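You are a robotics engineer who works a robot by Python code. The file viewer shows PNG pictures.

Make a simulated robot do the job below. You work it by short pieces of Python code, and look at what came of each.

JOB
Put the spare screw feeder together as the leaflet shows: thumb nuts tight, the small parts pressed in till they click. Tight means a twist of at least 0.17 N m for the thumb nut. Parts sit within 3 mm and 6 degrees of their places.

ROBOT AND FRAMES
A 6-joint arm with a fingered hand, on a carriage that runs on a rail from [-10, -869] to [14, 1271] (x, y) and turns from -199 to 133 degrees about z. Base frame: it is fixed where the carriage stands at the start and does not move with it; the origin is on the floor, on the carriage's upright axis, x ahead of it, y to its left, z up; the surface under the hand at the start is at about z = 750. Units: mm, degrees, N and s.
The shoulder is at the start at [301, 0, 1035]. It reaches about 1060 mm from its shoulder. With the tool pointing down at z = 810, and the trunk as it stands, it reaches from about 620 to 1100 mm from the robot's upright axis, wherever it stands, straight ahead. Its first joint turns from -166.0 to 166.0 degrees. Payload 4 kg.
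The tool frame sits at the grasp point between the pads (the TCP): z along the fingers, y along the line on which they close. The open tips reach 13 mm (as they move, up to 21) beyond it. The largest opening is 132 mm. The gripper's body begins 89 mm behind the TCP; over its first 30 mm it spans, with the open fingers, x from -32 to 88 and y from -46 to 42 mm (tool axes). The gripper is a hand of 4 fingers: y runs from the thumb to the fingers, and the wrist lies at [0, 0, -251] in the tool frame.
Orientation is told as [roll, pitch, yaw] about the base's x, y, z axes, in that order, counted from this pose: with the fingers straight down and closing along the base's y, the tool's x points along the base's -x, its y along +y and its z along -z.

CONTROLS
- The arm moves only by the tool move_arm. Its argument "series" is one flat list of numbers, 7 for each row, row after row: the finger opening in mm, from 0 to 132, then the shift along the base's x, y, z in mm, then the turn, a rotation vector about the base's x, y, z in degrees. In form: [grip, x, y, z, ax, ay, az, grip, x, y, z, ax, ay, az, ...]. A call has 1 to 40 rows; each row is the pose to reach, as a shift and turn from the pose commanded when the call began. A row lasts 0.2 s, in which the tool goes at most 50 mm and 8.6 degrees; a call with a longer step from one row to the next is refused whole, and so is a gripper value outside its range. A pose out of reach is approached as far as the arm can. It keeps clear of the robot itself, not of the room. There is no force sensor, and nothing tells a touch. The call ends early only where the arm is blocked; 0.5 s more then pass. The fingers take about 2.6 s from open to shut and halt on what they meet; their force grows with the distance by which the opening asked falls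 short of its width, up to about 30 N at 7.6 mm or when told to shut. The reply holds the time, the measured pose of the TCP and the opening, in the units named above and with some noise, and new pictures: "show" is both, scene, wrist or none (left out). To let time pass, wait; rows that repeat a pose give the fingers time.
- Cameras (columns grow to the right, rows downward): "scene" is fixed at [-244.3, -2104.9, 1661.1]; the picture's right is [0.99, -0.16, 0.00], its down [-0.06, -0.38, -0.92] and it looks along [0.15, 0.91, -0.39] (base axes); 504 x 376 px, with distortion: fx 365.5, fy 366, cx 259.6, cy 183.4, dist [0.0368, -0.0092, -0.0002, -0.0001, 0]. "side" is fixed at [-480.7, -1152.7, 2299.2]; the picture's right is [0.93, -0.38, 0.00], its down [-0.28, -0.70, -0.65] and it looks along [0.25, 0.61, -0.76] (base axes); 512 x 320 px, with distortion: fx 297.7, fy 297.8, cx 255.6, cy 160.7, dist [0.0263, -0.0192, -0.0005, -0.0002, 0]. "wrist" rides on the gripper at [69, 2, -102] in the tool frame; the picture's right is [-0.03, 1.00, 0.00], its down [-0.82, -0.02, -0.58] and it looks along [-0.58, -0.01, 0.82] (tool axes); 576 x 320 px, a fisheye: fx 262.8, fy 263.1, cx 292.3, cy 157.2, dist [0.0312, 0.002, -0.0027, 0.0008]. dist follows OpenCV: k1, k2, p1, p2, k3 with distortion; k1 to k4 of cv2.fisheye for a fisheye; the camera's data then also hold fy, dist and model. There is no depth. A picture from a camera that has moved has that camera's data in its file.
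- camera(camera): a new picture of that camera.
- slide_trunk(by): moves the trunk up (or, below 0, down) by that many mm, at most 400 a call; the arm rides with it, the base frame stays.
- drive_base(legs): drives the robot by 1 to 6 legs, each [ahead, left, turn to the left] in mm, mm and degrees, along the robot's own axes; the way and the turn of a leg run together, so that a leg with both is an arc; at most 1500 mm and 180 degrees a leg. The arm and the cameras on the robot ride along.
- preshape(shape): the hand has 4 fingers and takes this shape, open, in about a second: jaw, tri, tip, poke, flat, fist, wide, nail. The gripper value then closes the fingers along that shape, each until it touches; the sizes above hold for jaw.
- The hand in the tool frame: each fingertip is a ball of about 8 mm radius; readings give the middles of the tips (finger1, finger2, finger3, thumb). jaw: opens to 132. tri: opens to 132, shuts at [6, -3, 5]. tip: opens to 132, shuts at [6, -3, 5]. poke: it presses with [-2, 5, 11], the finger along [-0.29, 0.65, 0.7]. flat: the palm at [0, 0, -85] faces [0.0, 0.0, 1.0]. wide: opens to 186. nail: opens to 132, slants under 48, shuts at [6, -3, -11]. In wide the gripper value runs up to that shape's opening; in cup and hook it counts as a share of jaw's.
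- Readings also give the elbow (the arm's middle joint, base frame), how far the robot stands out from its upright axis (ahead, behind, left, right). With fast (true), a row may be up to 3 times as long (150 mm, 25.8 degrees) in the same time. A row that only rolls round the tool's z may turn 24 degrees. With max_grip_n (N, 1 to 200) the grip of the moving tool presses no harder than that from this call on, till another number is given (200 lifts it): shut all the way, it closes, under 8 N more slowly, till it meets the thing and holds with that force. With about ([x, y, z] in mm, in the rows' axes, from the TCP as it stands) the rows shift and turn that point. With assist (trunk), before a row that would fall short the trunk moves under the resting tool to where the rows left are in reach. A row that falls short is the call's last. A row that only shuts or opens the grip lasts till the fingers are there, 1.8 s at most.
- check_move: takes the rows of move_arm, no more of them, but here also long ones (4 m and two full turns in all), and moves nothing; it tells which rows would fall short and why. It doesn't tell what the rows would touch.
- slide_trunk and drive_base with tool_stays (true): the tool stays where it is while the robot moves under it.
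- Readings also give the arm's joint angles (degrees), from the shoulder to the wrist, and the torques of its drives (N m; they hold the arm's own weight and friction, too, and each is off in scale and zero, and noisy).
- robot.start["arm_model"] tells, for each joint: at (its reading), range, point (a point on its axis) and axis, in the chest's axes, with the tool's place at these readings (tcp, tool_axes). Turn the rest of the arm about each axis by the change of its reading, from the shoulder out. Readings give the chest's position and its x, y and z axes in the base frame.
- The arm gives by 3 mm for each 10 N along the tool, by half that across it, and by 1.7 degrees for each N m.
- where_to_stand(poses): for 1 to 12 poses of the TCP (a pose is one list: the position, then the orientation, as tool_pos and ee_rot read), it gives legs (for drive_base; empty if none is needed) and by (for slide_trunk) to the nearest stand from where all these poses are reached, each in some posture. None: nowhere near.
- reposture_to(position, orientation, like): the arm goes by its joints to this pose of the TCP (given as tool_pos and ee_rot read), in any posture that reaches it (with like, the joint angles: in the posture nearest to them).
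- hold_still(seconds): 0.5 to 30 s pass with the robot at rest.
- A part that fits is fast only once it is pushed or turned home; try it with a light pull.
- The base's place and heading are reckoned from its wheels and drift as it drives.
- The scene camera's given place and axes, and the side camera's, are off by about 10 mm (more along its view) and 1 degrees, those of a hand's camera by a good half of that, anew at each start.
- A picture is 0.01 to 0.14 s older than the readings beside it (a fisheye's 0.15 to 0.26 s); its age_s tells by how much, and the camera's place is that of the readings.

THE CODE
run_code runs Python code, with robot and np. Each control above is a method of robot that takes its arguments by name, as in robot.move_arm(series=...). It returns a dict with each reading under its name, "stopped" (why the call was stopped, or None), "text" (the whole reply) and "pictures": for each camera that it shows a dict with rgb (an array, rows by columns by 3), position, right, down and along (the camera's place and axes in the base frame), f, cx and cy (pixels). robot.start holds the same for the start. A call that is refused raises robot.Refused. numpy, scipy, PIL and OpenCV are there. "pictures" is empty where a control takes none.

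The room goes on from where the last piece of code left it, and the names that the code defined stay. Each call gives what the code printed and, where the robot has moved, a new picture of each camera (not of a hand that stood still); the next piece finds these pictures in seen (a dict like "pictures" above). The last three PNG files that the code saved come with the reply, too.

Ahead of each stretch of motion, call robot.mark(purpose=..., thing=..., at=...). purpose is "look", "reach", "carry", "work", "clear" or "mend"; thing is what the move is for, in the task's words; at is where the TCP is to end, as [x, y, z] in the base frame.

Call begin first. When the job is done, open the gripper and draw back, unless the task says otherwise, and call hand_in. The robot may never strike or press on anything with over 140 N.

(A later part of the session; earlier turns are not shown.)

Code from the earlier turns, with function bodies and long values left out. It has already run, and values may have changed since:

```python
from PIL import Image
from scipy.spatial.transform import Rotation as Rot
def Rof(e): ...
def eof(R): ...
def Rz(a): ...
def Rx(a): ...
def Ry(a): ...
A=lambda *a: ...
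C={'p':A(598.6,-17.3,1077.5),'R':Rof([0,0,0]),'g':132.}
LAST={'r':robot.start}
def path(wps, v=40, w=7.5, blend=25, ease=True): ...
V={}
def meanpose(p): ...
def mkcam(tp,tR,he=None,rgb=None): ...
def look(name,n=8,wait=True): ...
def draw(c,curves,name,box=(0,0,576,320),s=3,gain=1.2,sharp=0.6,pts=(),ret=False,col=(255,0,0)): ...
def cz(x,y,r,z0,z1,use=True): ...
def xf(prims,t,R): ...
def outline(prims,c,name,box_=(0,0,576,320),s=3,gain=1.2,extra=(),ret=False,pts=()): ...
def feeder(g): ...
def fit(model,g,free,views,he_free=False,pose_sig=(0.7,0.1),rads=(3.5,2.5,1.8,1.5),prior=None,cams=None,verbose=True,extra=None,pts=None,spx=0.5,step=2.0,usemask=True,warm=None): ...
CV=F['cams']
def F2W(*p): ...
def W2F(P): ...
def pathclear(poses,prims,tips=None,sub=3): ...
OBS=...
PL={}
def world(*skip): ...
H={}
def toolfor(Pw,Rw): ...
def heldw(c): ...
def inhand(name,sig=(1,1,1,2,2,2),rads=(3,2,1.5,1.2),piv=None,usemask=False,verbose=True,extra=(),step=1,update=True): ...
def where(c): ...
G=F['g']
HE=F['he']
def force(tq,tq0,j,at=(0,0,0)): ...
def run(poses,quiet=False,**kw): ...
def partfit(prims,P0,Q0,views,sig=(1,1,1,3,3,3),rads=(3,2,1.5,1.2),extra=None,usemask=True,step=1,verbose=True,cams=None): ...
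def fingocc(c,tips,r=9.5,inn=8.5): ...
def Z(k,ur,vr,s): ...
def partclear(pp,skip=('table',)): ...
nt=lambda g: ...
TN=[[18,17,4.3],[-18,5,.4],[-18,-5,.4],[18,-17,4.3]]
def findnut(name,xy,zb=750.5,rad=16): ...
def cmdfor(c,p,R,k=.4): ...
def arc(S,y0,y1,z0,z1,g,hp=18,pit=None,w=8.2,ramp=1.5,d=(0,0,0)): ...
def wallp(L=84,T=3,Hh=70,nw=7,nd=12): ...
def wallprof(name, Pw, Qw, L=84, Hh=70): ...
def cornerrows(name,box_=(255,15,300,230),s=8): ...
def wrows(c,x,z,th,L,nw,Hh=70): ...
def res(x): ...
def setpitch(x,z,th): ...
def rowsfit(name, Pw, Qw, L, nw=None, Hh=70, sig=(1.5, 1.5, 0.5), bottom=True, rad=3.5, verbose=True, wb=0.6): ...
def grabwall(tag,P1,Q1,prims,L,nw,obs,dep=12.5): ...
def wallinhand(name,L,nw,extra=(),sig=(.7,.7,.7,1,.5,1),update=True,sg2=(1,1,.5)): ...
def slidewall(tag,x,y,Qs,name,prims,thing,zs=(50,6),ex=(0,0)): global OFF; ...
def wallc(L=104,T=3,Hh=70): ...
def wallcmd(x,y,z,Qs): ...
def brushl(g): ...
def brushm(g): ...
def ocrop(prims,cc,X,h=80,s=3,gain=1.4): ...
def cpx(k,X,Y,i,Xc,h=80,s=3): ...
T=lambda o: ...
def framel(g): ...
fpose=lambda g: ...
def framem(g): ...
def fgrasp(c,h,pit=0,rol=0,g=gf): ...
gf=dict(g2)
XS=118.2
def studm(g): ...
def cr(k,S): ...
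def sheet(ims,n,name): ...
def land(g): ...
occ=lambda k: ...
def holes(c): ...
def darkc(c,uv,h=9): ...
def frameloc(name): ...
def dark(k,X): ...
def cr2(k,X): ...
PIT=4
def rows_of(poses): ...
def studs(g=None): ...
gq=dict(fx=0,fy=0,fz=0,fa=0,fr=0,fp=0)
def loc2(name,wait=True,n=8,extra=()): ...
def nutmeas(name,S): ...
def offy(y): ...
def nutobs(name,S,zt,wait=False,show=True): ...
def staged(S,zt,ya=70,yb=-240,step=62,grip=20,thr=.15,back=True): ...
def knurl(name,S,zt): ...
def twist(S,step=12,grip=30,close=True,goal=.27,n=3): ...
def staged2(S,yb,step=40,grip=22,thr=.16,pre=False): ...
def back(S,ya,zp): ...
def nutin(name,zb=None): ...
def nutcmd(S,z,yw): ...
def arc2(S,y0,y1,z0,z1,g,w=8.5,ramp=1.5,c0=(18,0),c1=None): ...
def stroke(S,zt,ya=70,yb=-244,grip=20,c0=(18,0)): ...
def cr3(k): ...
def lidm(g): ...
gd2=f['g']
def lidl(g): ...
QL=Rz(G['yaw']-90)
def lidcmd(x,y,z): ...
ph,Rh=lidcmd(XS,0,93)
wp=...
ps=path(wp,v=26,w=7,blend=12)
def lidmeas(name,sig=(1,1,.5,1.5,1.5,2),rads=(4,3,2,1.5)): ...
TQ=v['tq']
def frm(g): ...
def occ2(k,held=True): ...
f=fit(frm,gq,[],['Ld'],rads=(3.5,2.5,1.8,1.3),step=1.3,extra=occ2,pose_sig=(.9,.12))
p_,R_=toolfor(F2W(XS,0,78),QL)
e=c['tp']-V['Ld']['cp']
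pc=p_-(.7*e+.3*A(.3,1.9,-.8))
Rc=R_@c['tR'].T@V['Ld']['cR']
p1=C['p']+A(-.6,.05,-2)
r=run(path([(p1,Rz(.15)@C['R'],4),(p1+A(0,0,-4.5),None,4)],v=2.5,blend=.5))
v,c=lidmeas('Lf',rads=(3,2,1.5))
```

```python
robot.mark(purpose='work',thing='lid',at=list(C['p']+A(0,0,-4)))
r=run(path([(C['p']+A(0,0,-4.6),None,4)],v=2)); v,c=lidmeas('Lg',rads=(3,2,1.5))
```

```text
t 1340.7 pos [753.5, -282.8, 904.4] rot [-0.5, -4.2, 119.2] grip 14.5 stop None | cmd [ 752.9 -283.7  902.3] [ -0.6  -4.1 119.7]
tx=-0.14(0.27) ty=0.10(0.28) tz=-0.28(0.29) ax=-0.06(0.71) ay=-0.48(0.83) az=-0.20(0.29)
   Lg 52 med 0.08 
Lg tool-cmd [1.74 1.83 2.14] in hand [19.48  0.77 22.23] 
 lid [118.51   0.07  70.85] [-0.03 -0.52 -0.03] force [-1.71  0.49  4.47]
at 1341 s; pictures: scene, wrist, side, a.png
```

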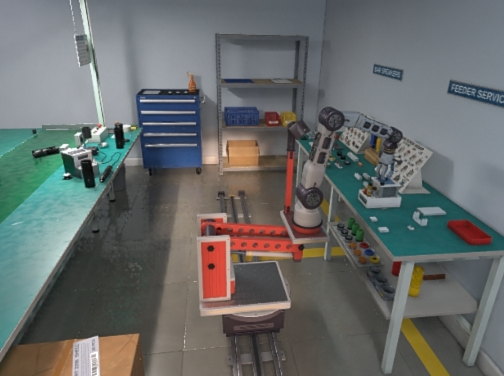

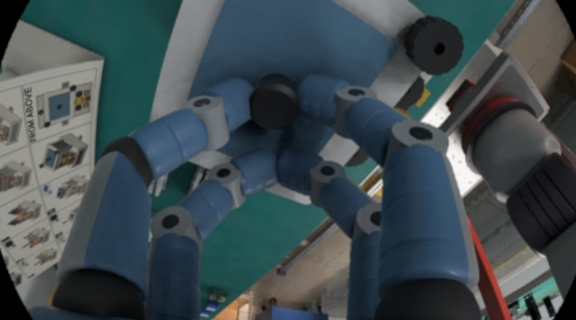

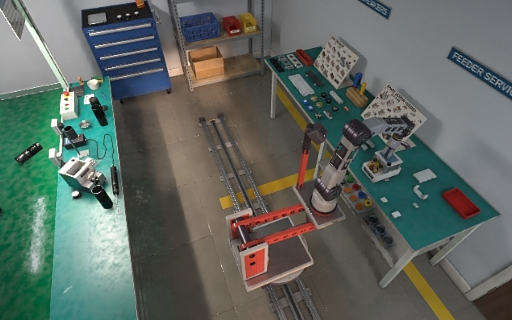

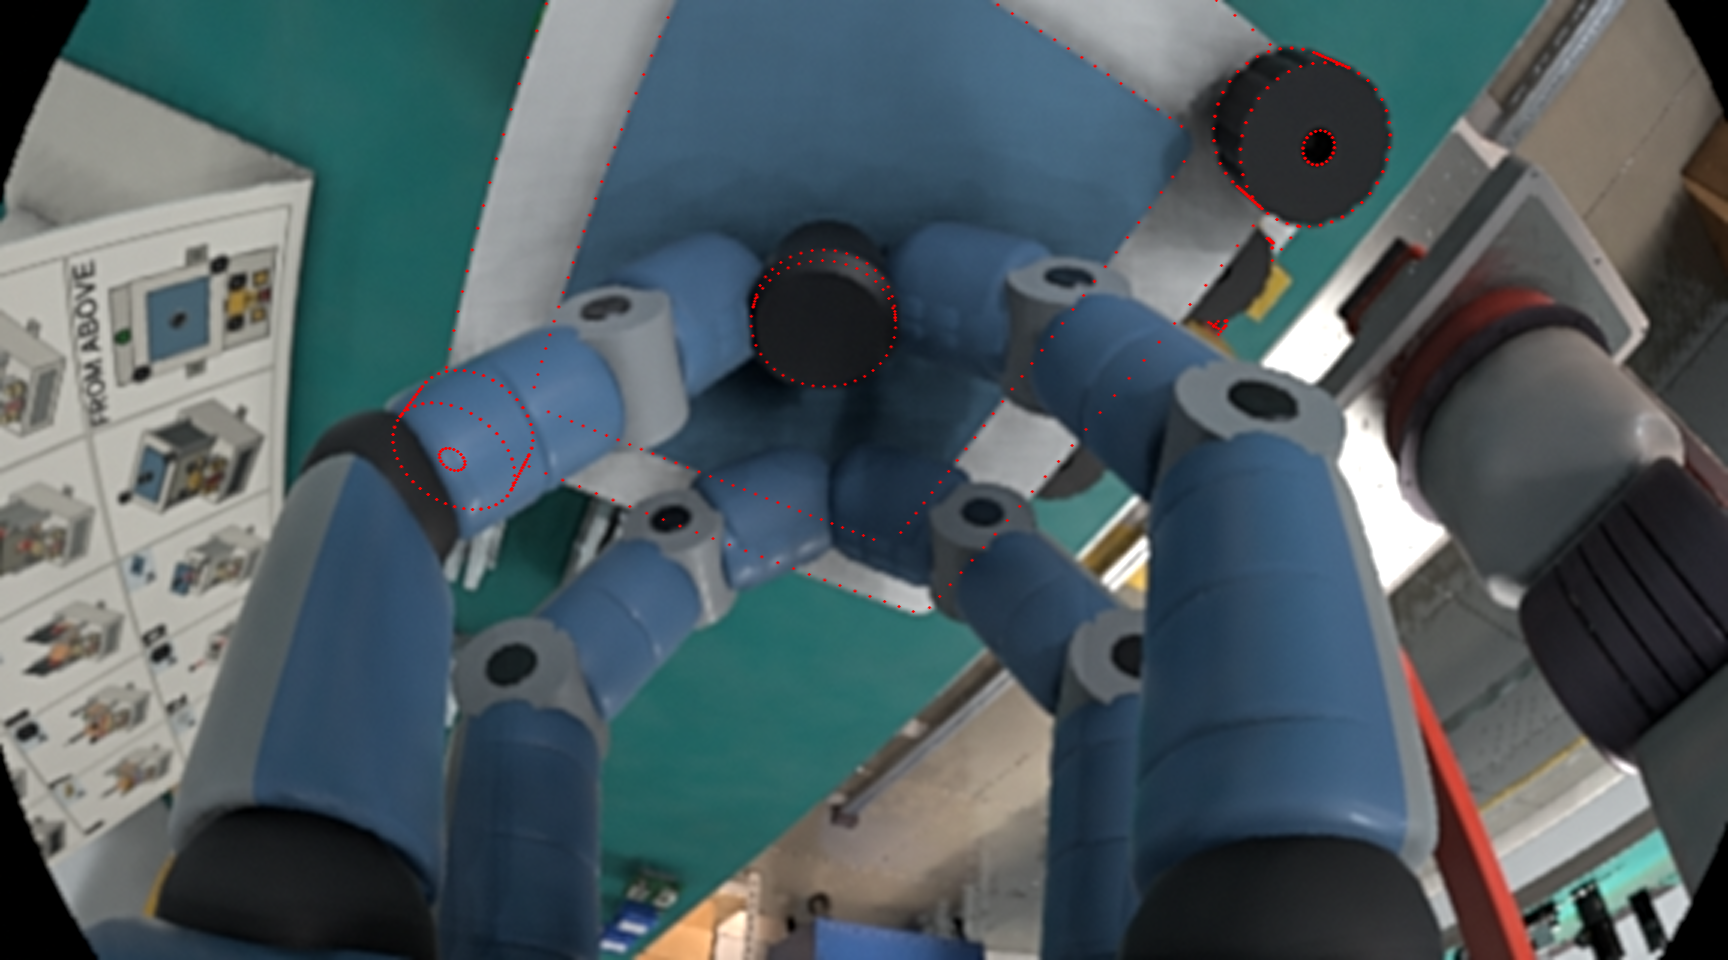

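```python
P,Q=where(CV['Lg']); PL['lid']=xf(lidl(gd2),F2W(XS,0,70.8),QL); H.clear()
pe=A(770,-372,1010)
robot.mark(purpose='clear',thing='lid',at=list(pe))
p0=C['p']+A(0,0,2.2)
r=run([(p0,C['R'].copy(),4),(p0,C['R'].copy(),30)],quiet=True)
wp=[(p0+A(0,0,40),None,30),(pe,Rof([0,0,-246]),120)]
ps=path(wp,v=22,blend=10); pcl=pathclear(ps[1:],world()); print(pcl); assert pcl[0]>3
r=run(ps); v,c=loc2('Za'); print(c['tp']-v['cp'])
draw(c,[],'a.png',s=3,gain=1.3); outline(frm(gq)+[p for n in PL if n not in('frame','nutC','nutD') for p in PL[n]],c,'b.png',box_=(150,10,430,210),s=6)
```

```text
(np.float64(3.7), 'row', 0, 'of', 11, 'prim', array([ 763., -298.,  905.]), 'hand', array([ 18., -23.,   5.]))
t 1345.9 pos [770.4, -371.5, 1009.3] rot [0.1, -0.2, 113.9] grip 88.2 stop None | cmd [ 770. -372. 1010.] [  0.   0. 114.]
[ 0.99  1.08 -1.05]
at 1347 s; pictures: scene, wrist, side, a.png, b.png
```

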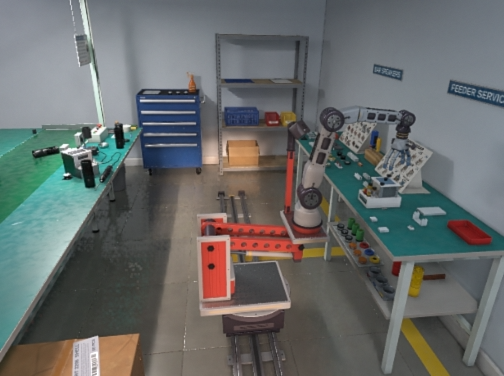

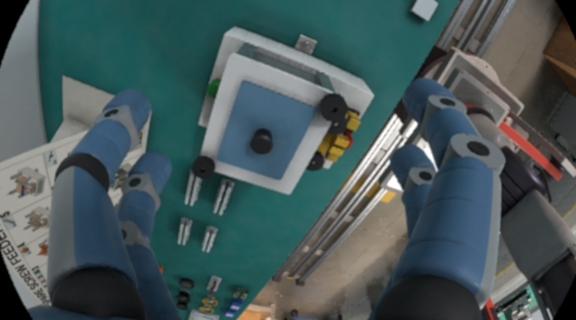

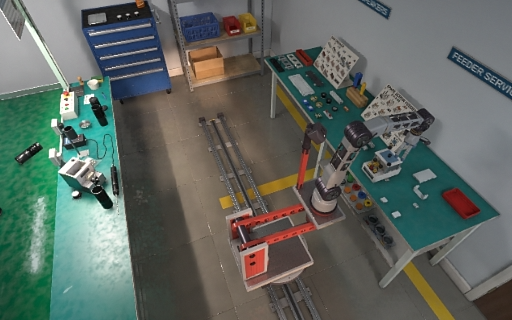

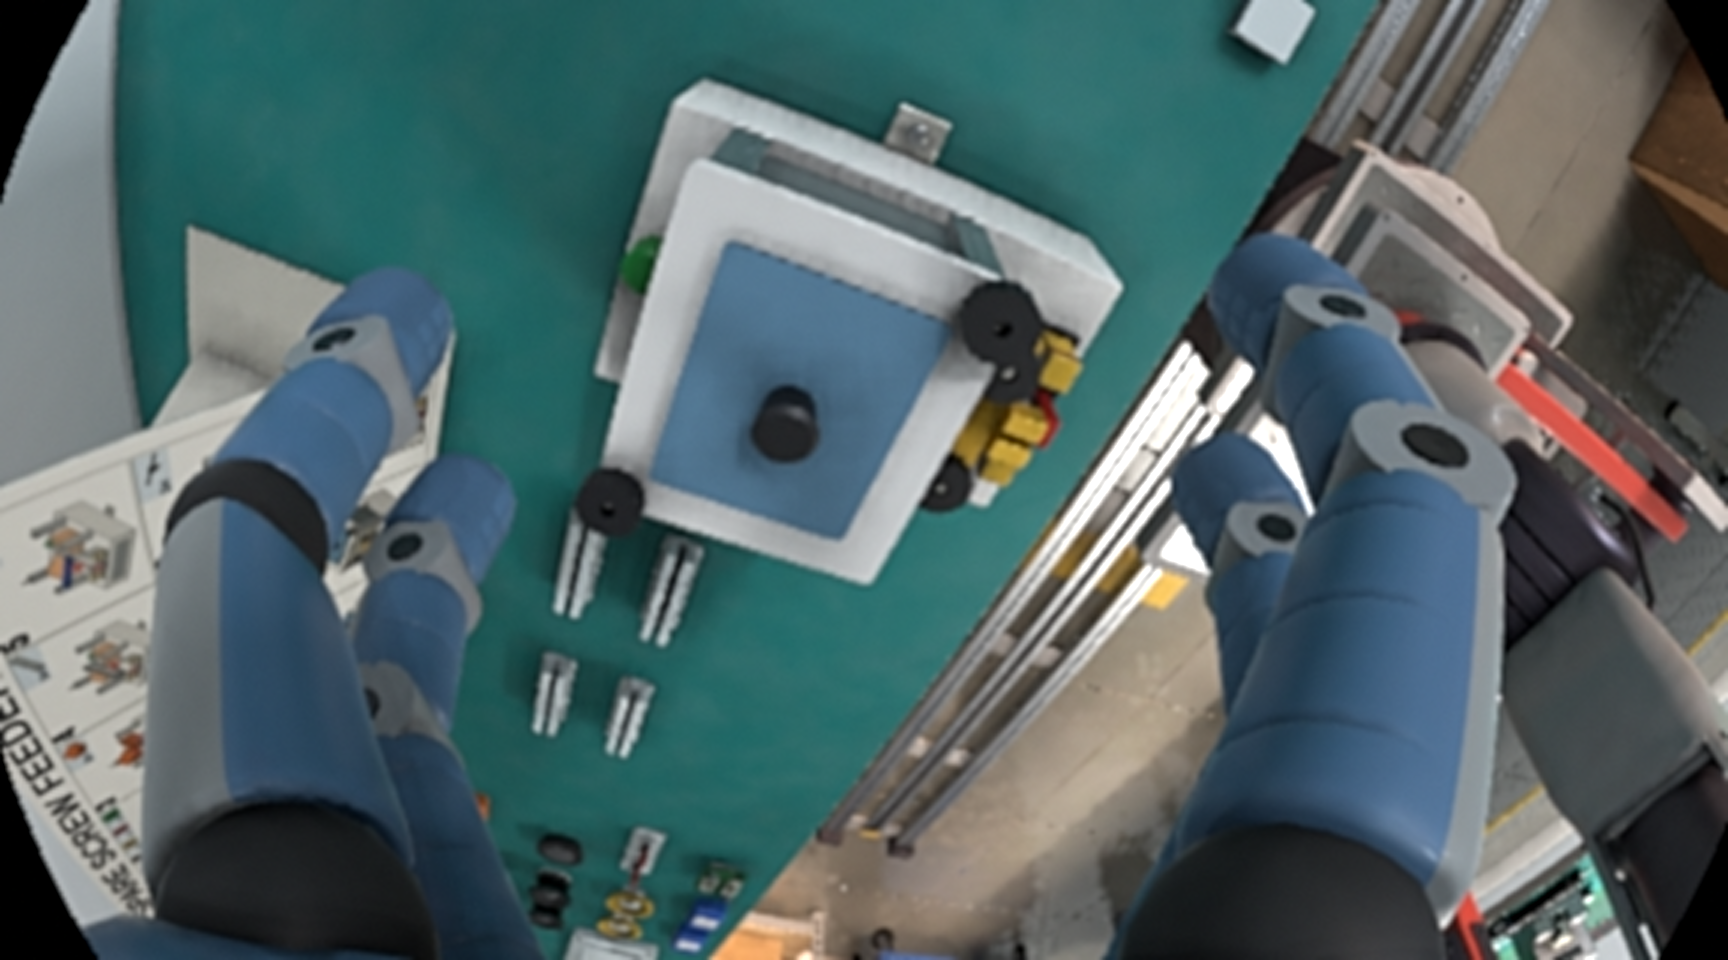

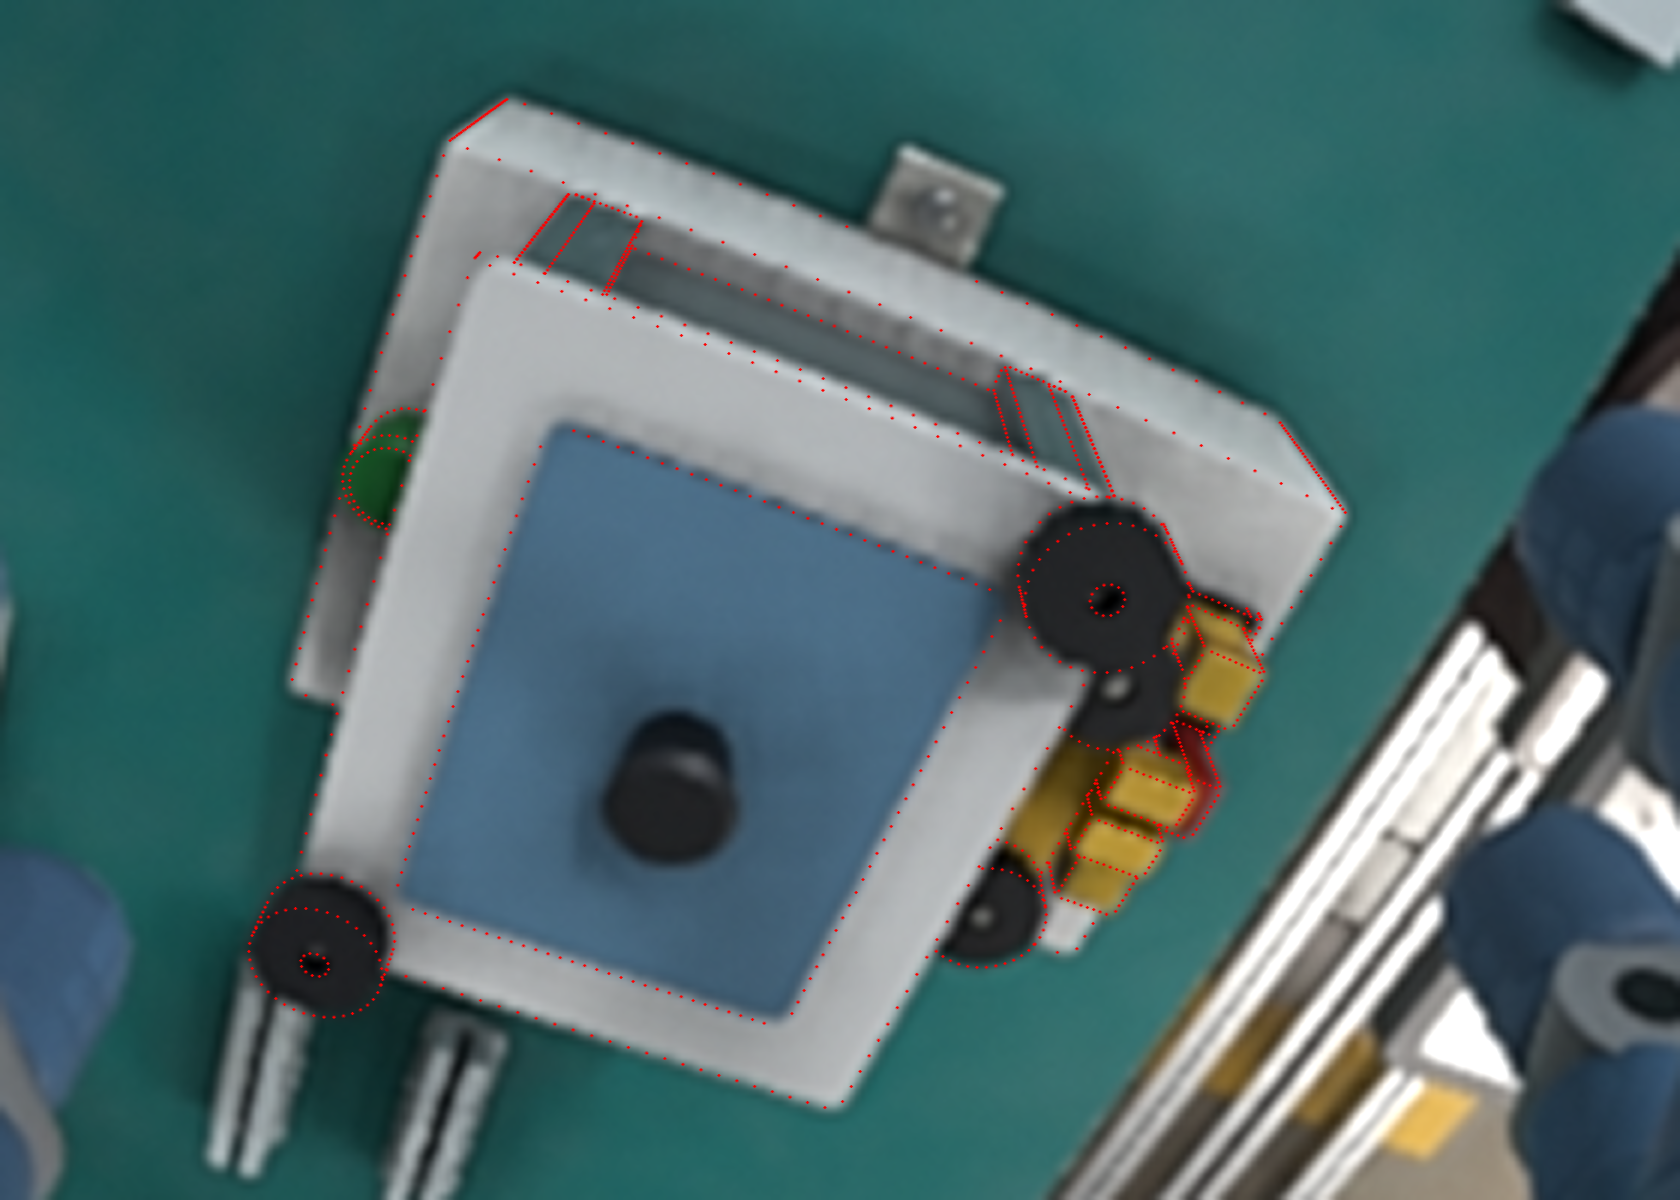

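```python
Image.fromarray(Z('L2',(-10,420),(0,300),4)).save('a.png'); Image.fromarray(Z('L4',(-10,420),(0,300),4)).save('b.png')
P1,Q1=partfit(lidl(gd2),F2W(XS,0,70.8),QL,['Za'],sig=(1,1,1,1,1,2),usemask=False); print(W2F(P1),Rot.from_matrix(Q1@QL.T).as_rotvec(degrees=True)); print(LAST['r']['grip_width'])
Image.fromarray(np.hstack([draw(CV['Mi'],[],'',(0,10,160,180),6,1.3,ret=True),draw(CV['Za'],[],'',(180,20,380,190),6,1.3,ret=True)[:,:1000]])).save('c.png')
```

```text
tx=0.06(0.16) ty=-0.62(0.37) tz=-0.88(0.61) ax=0.95(0.37) ay=-0.48(0.62) az=-0.24(0.28)
   Za 120 med 0.12 
[118.27  -0.62  69.92] [ 0.95 -0.48 -0.24]
119.7
at 1347 s; pictures: a.png, b.png, c.png
```

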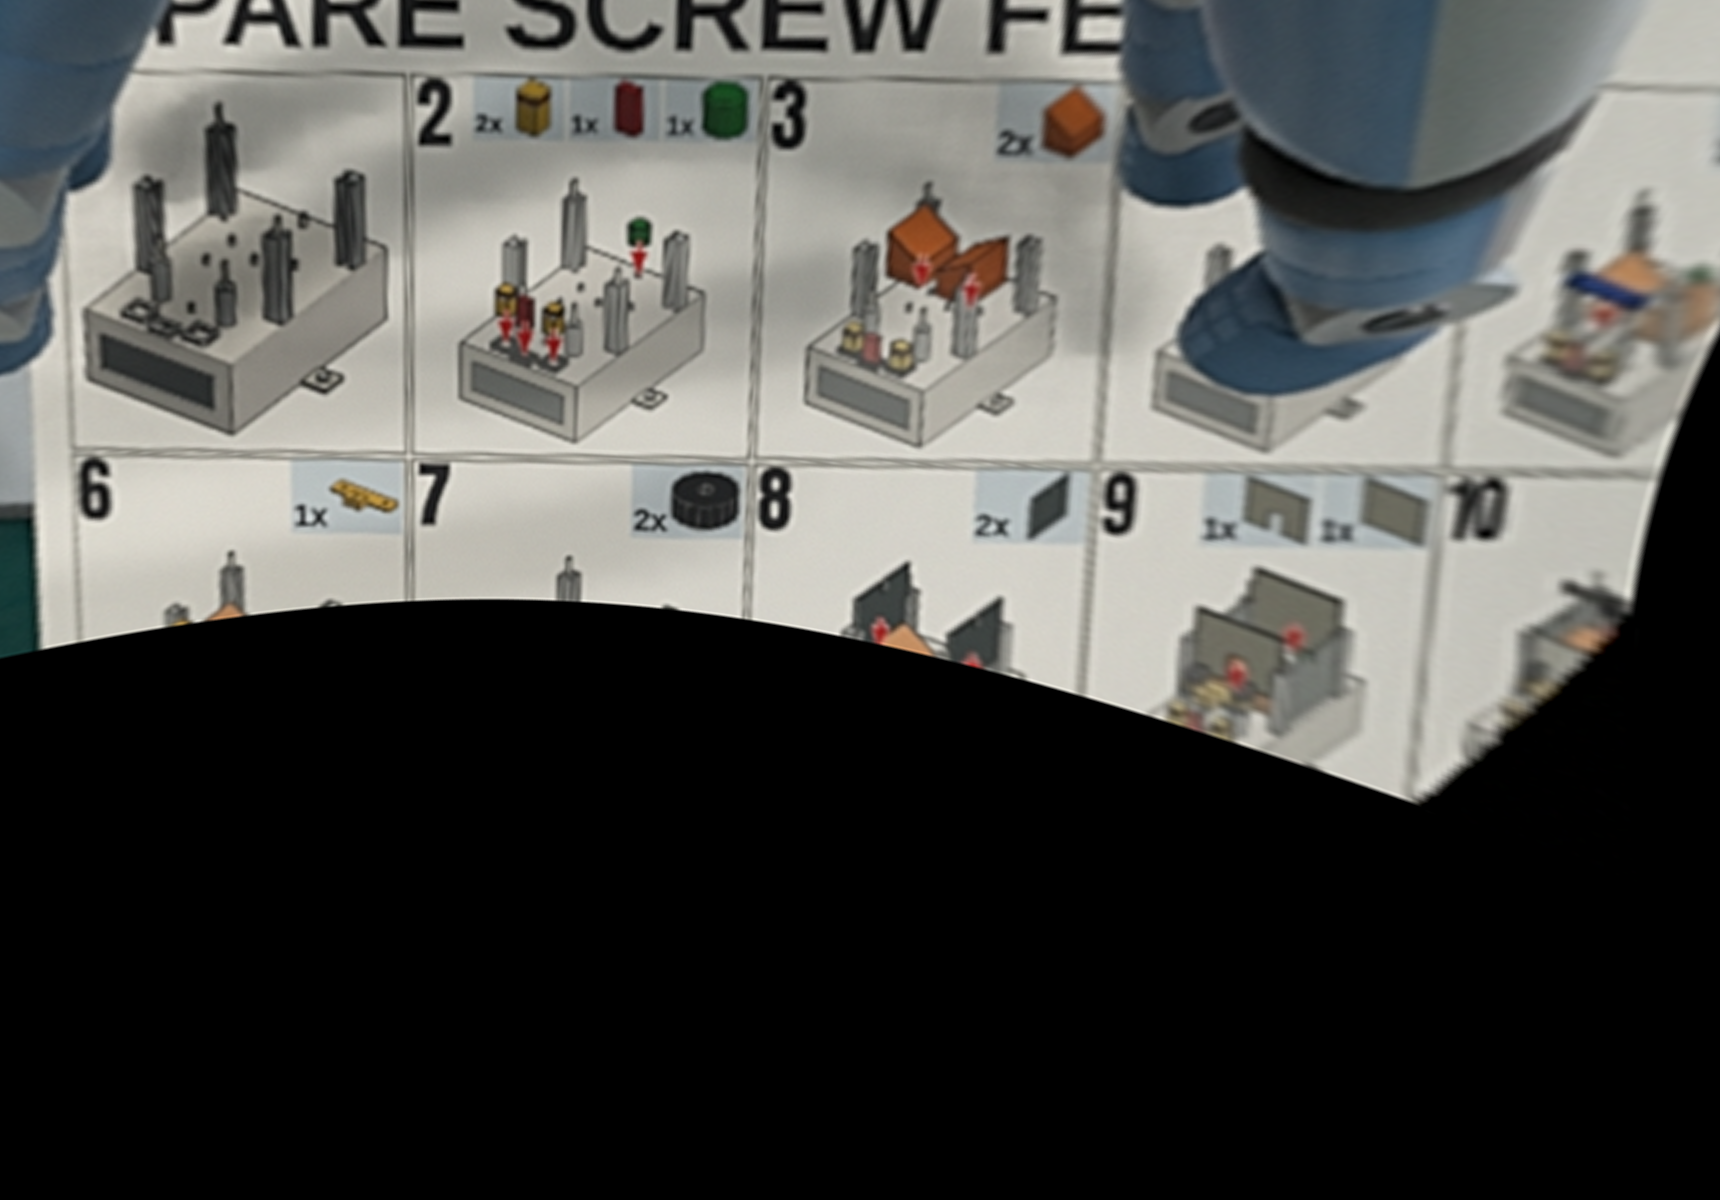

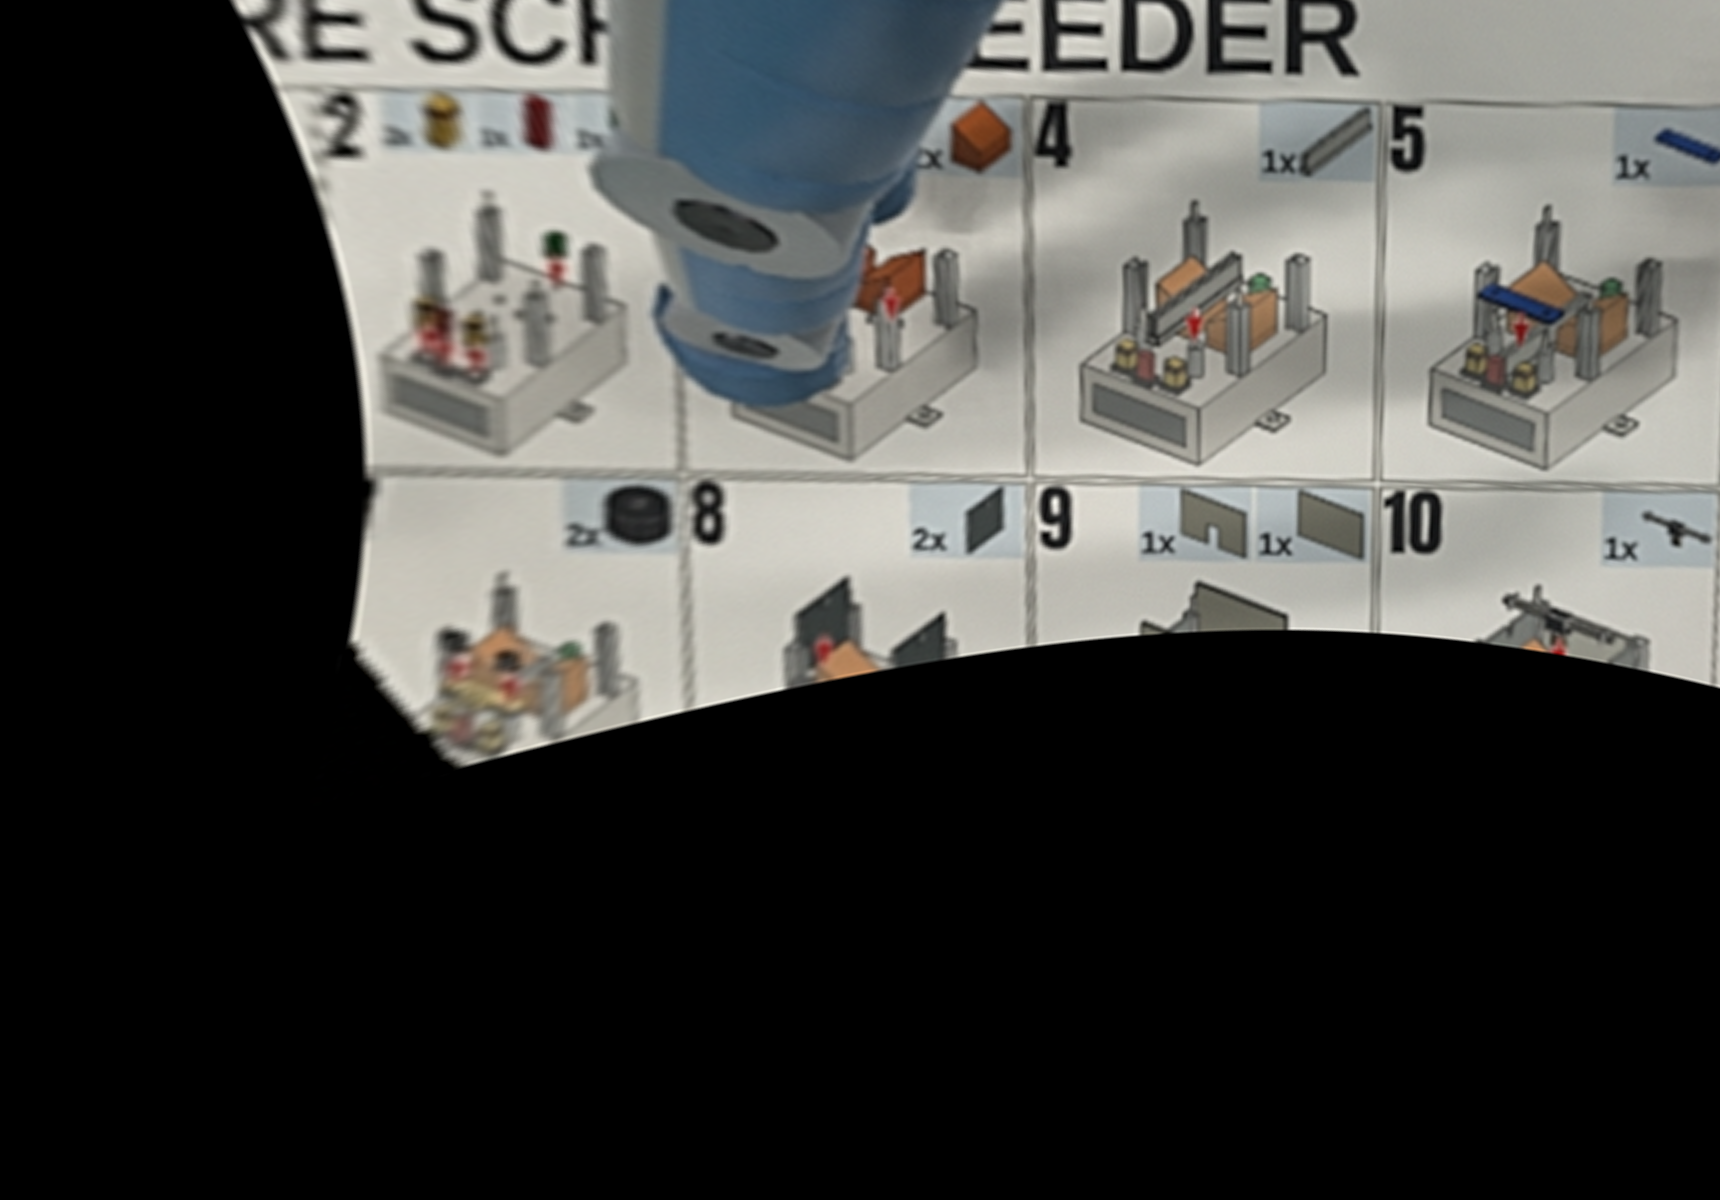

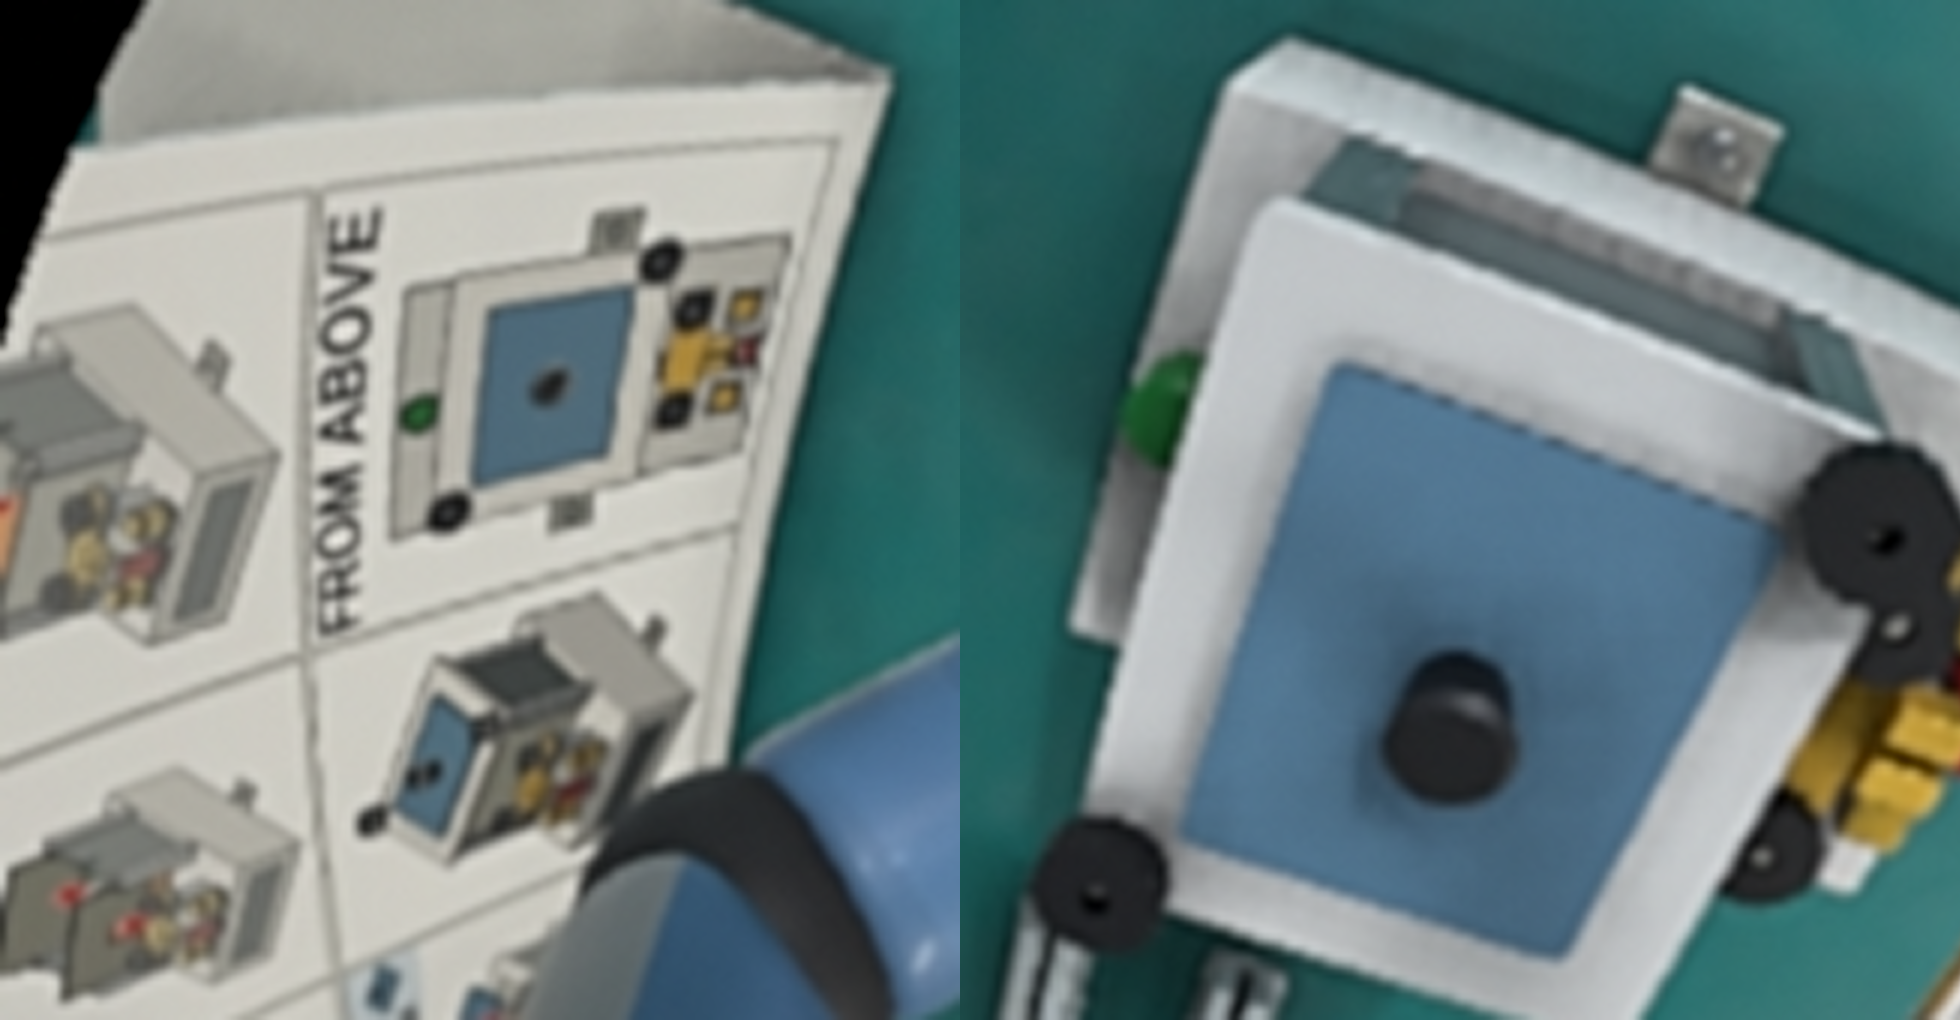

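Request:
hand_in()

```text
Handed in.
```

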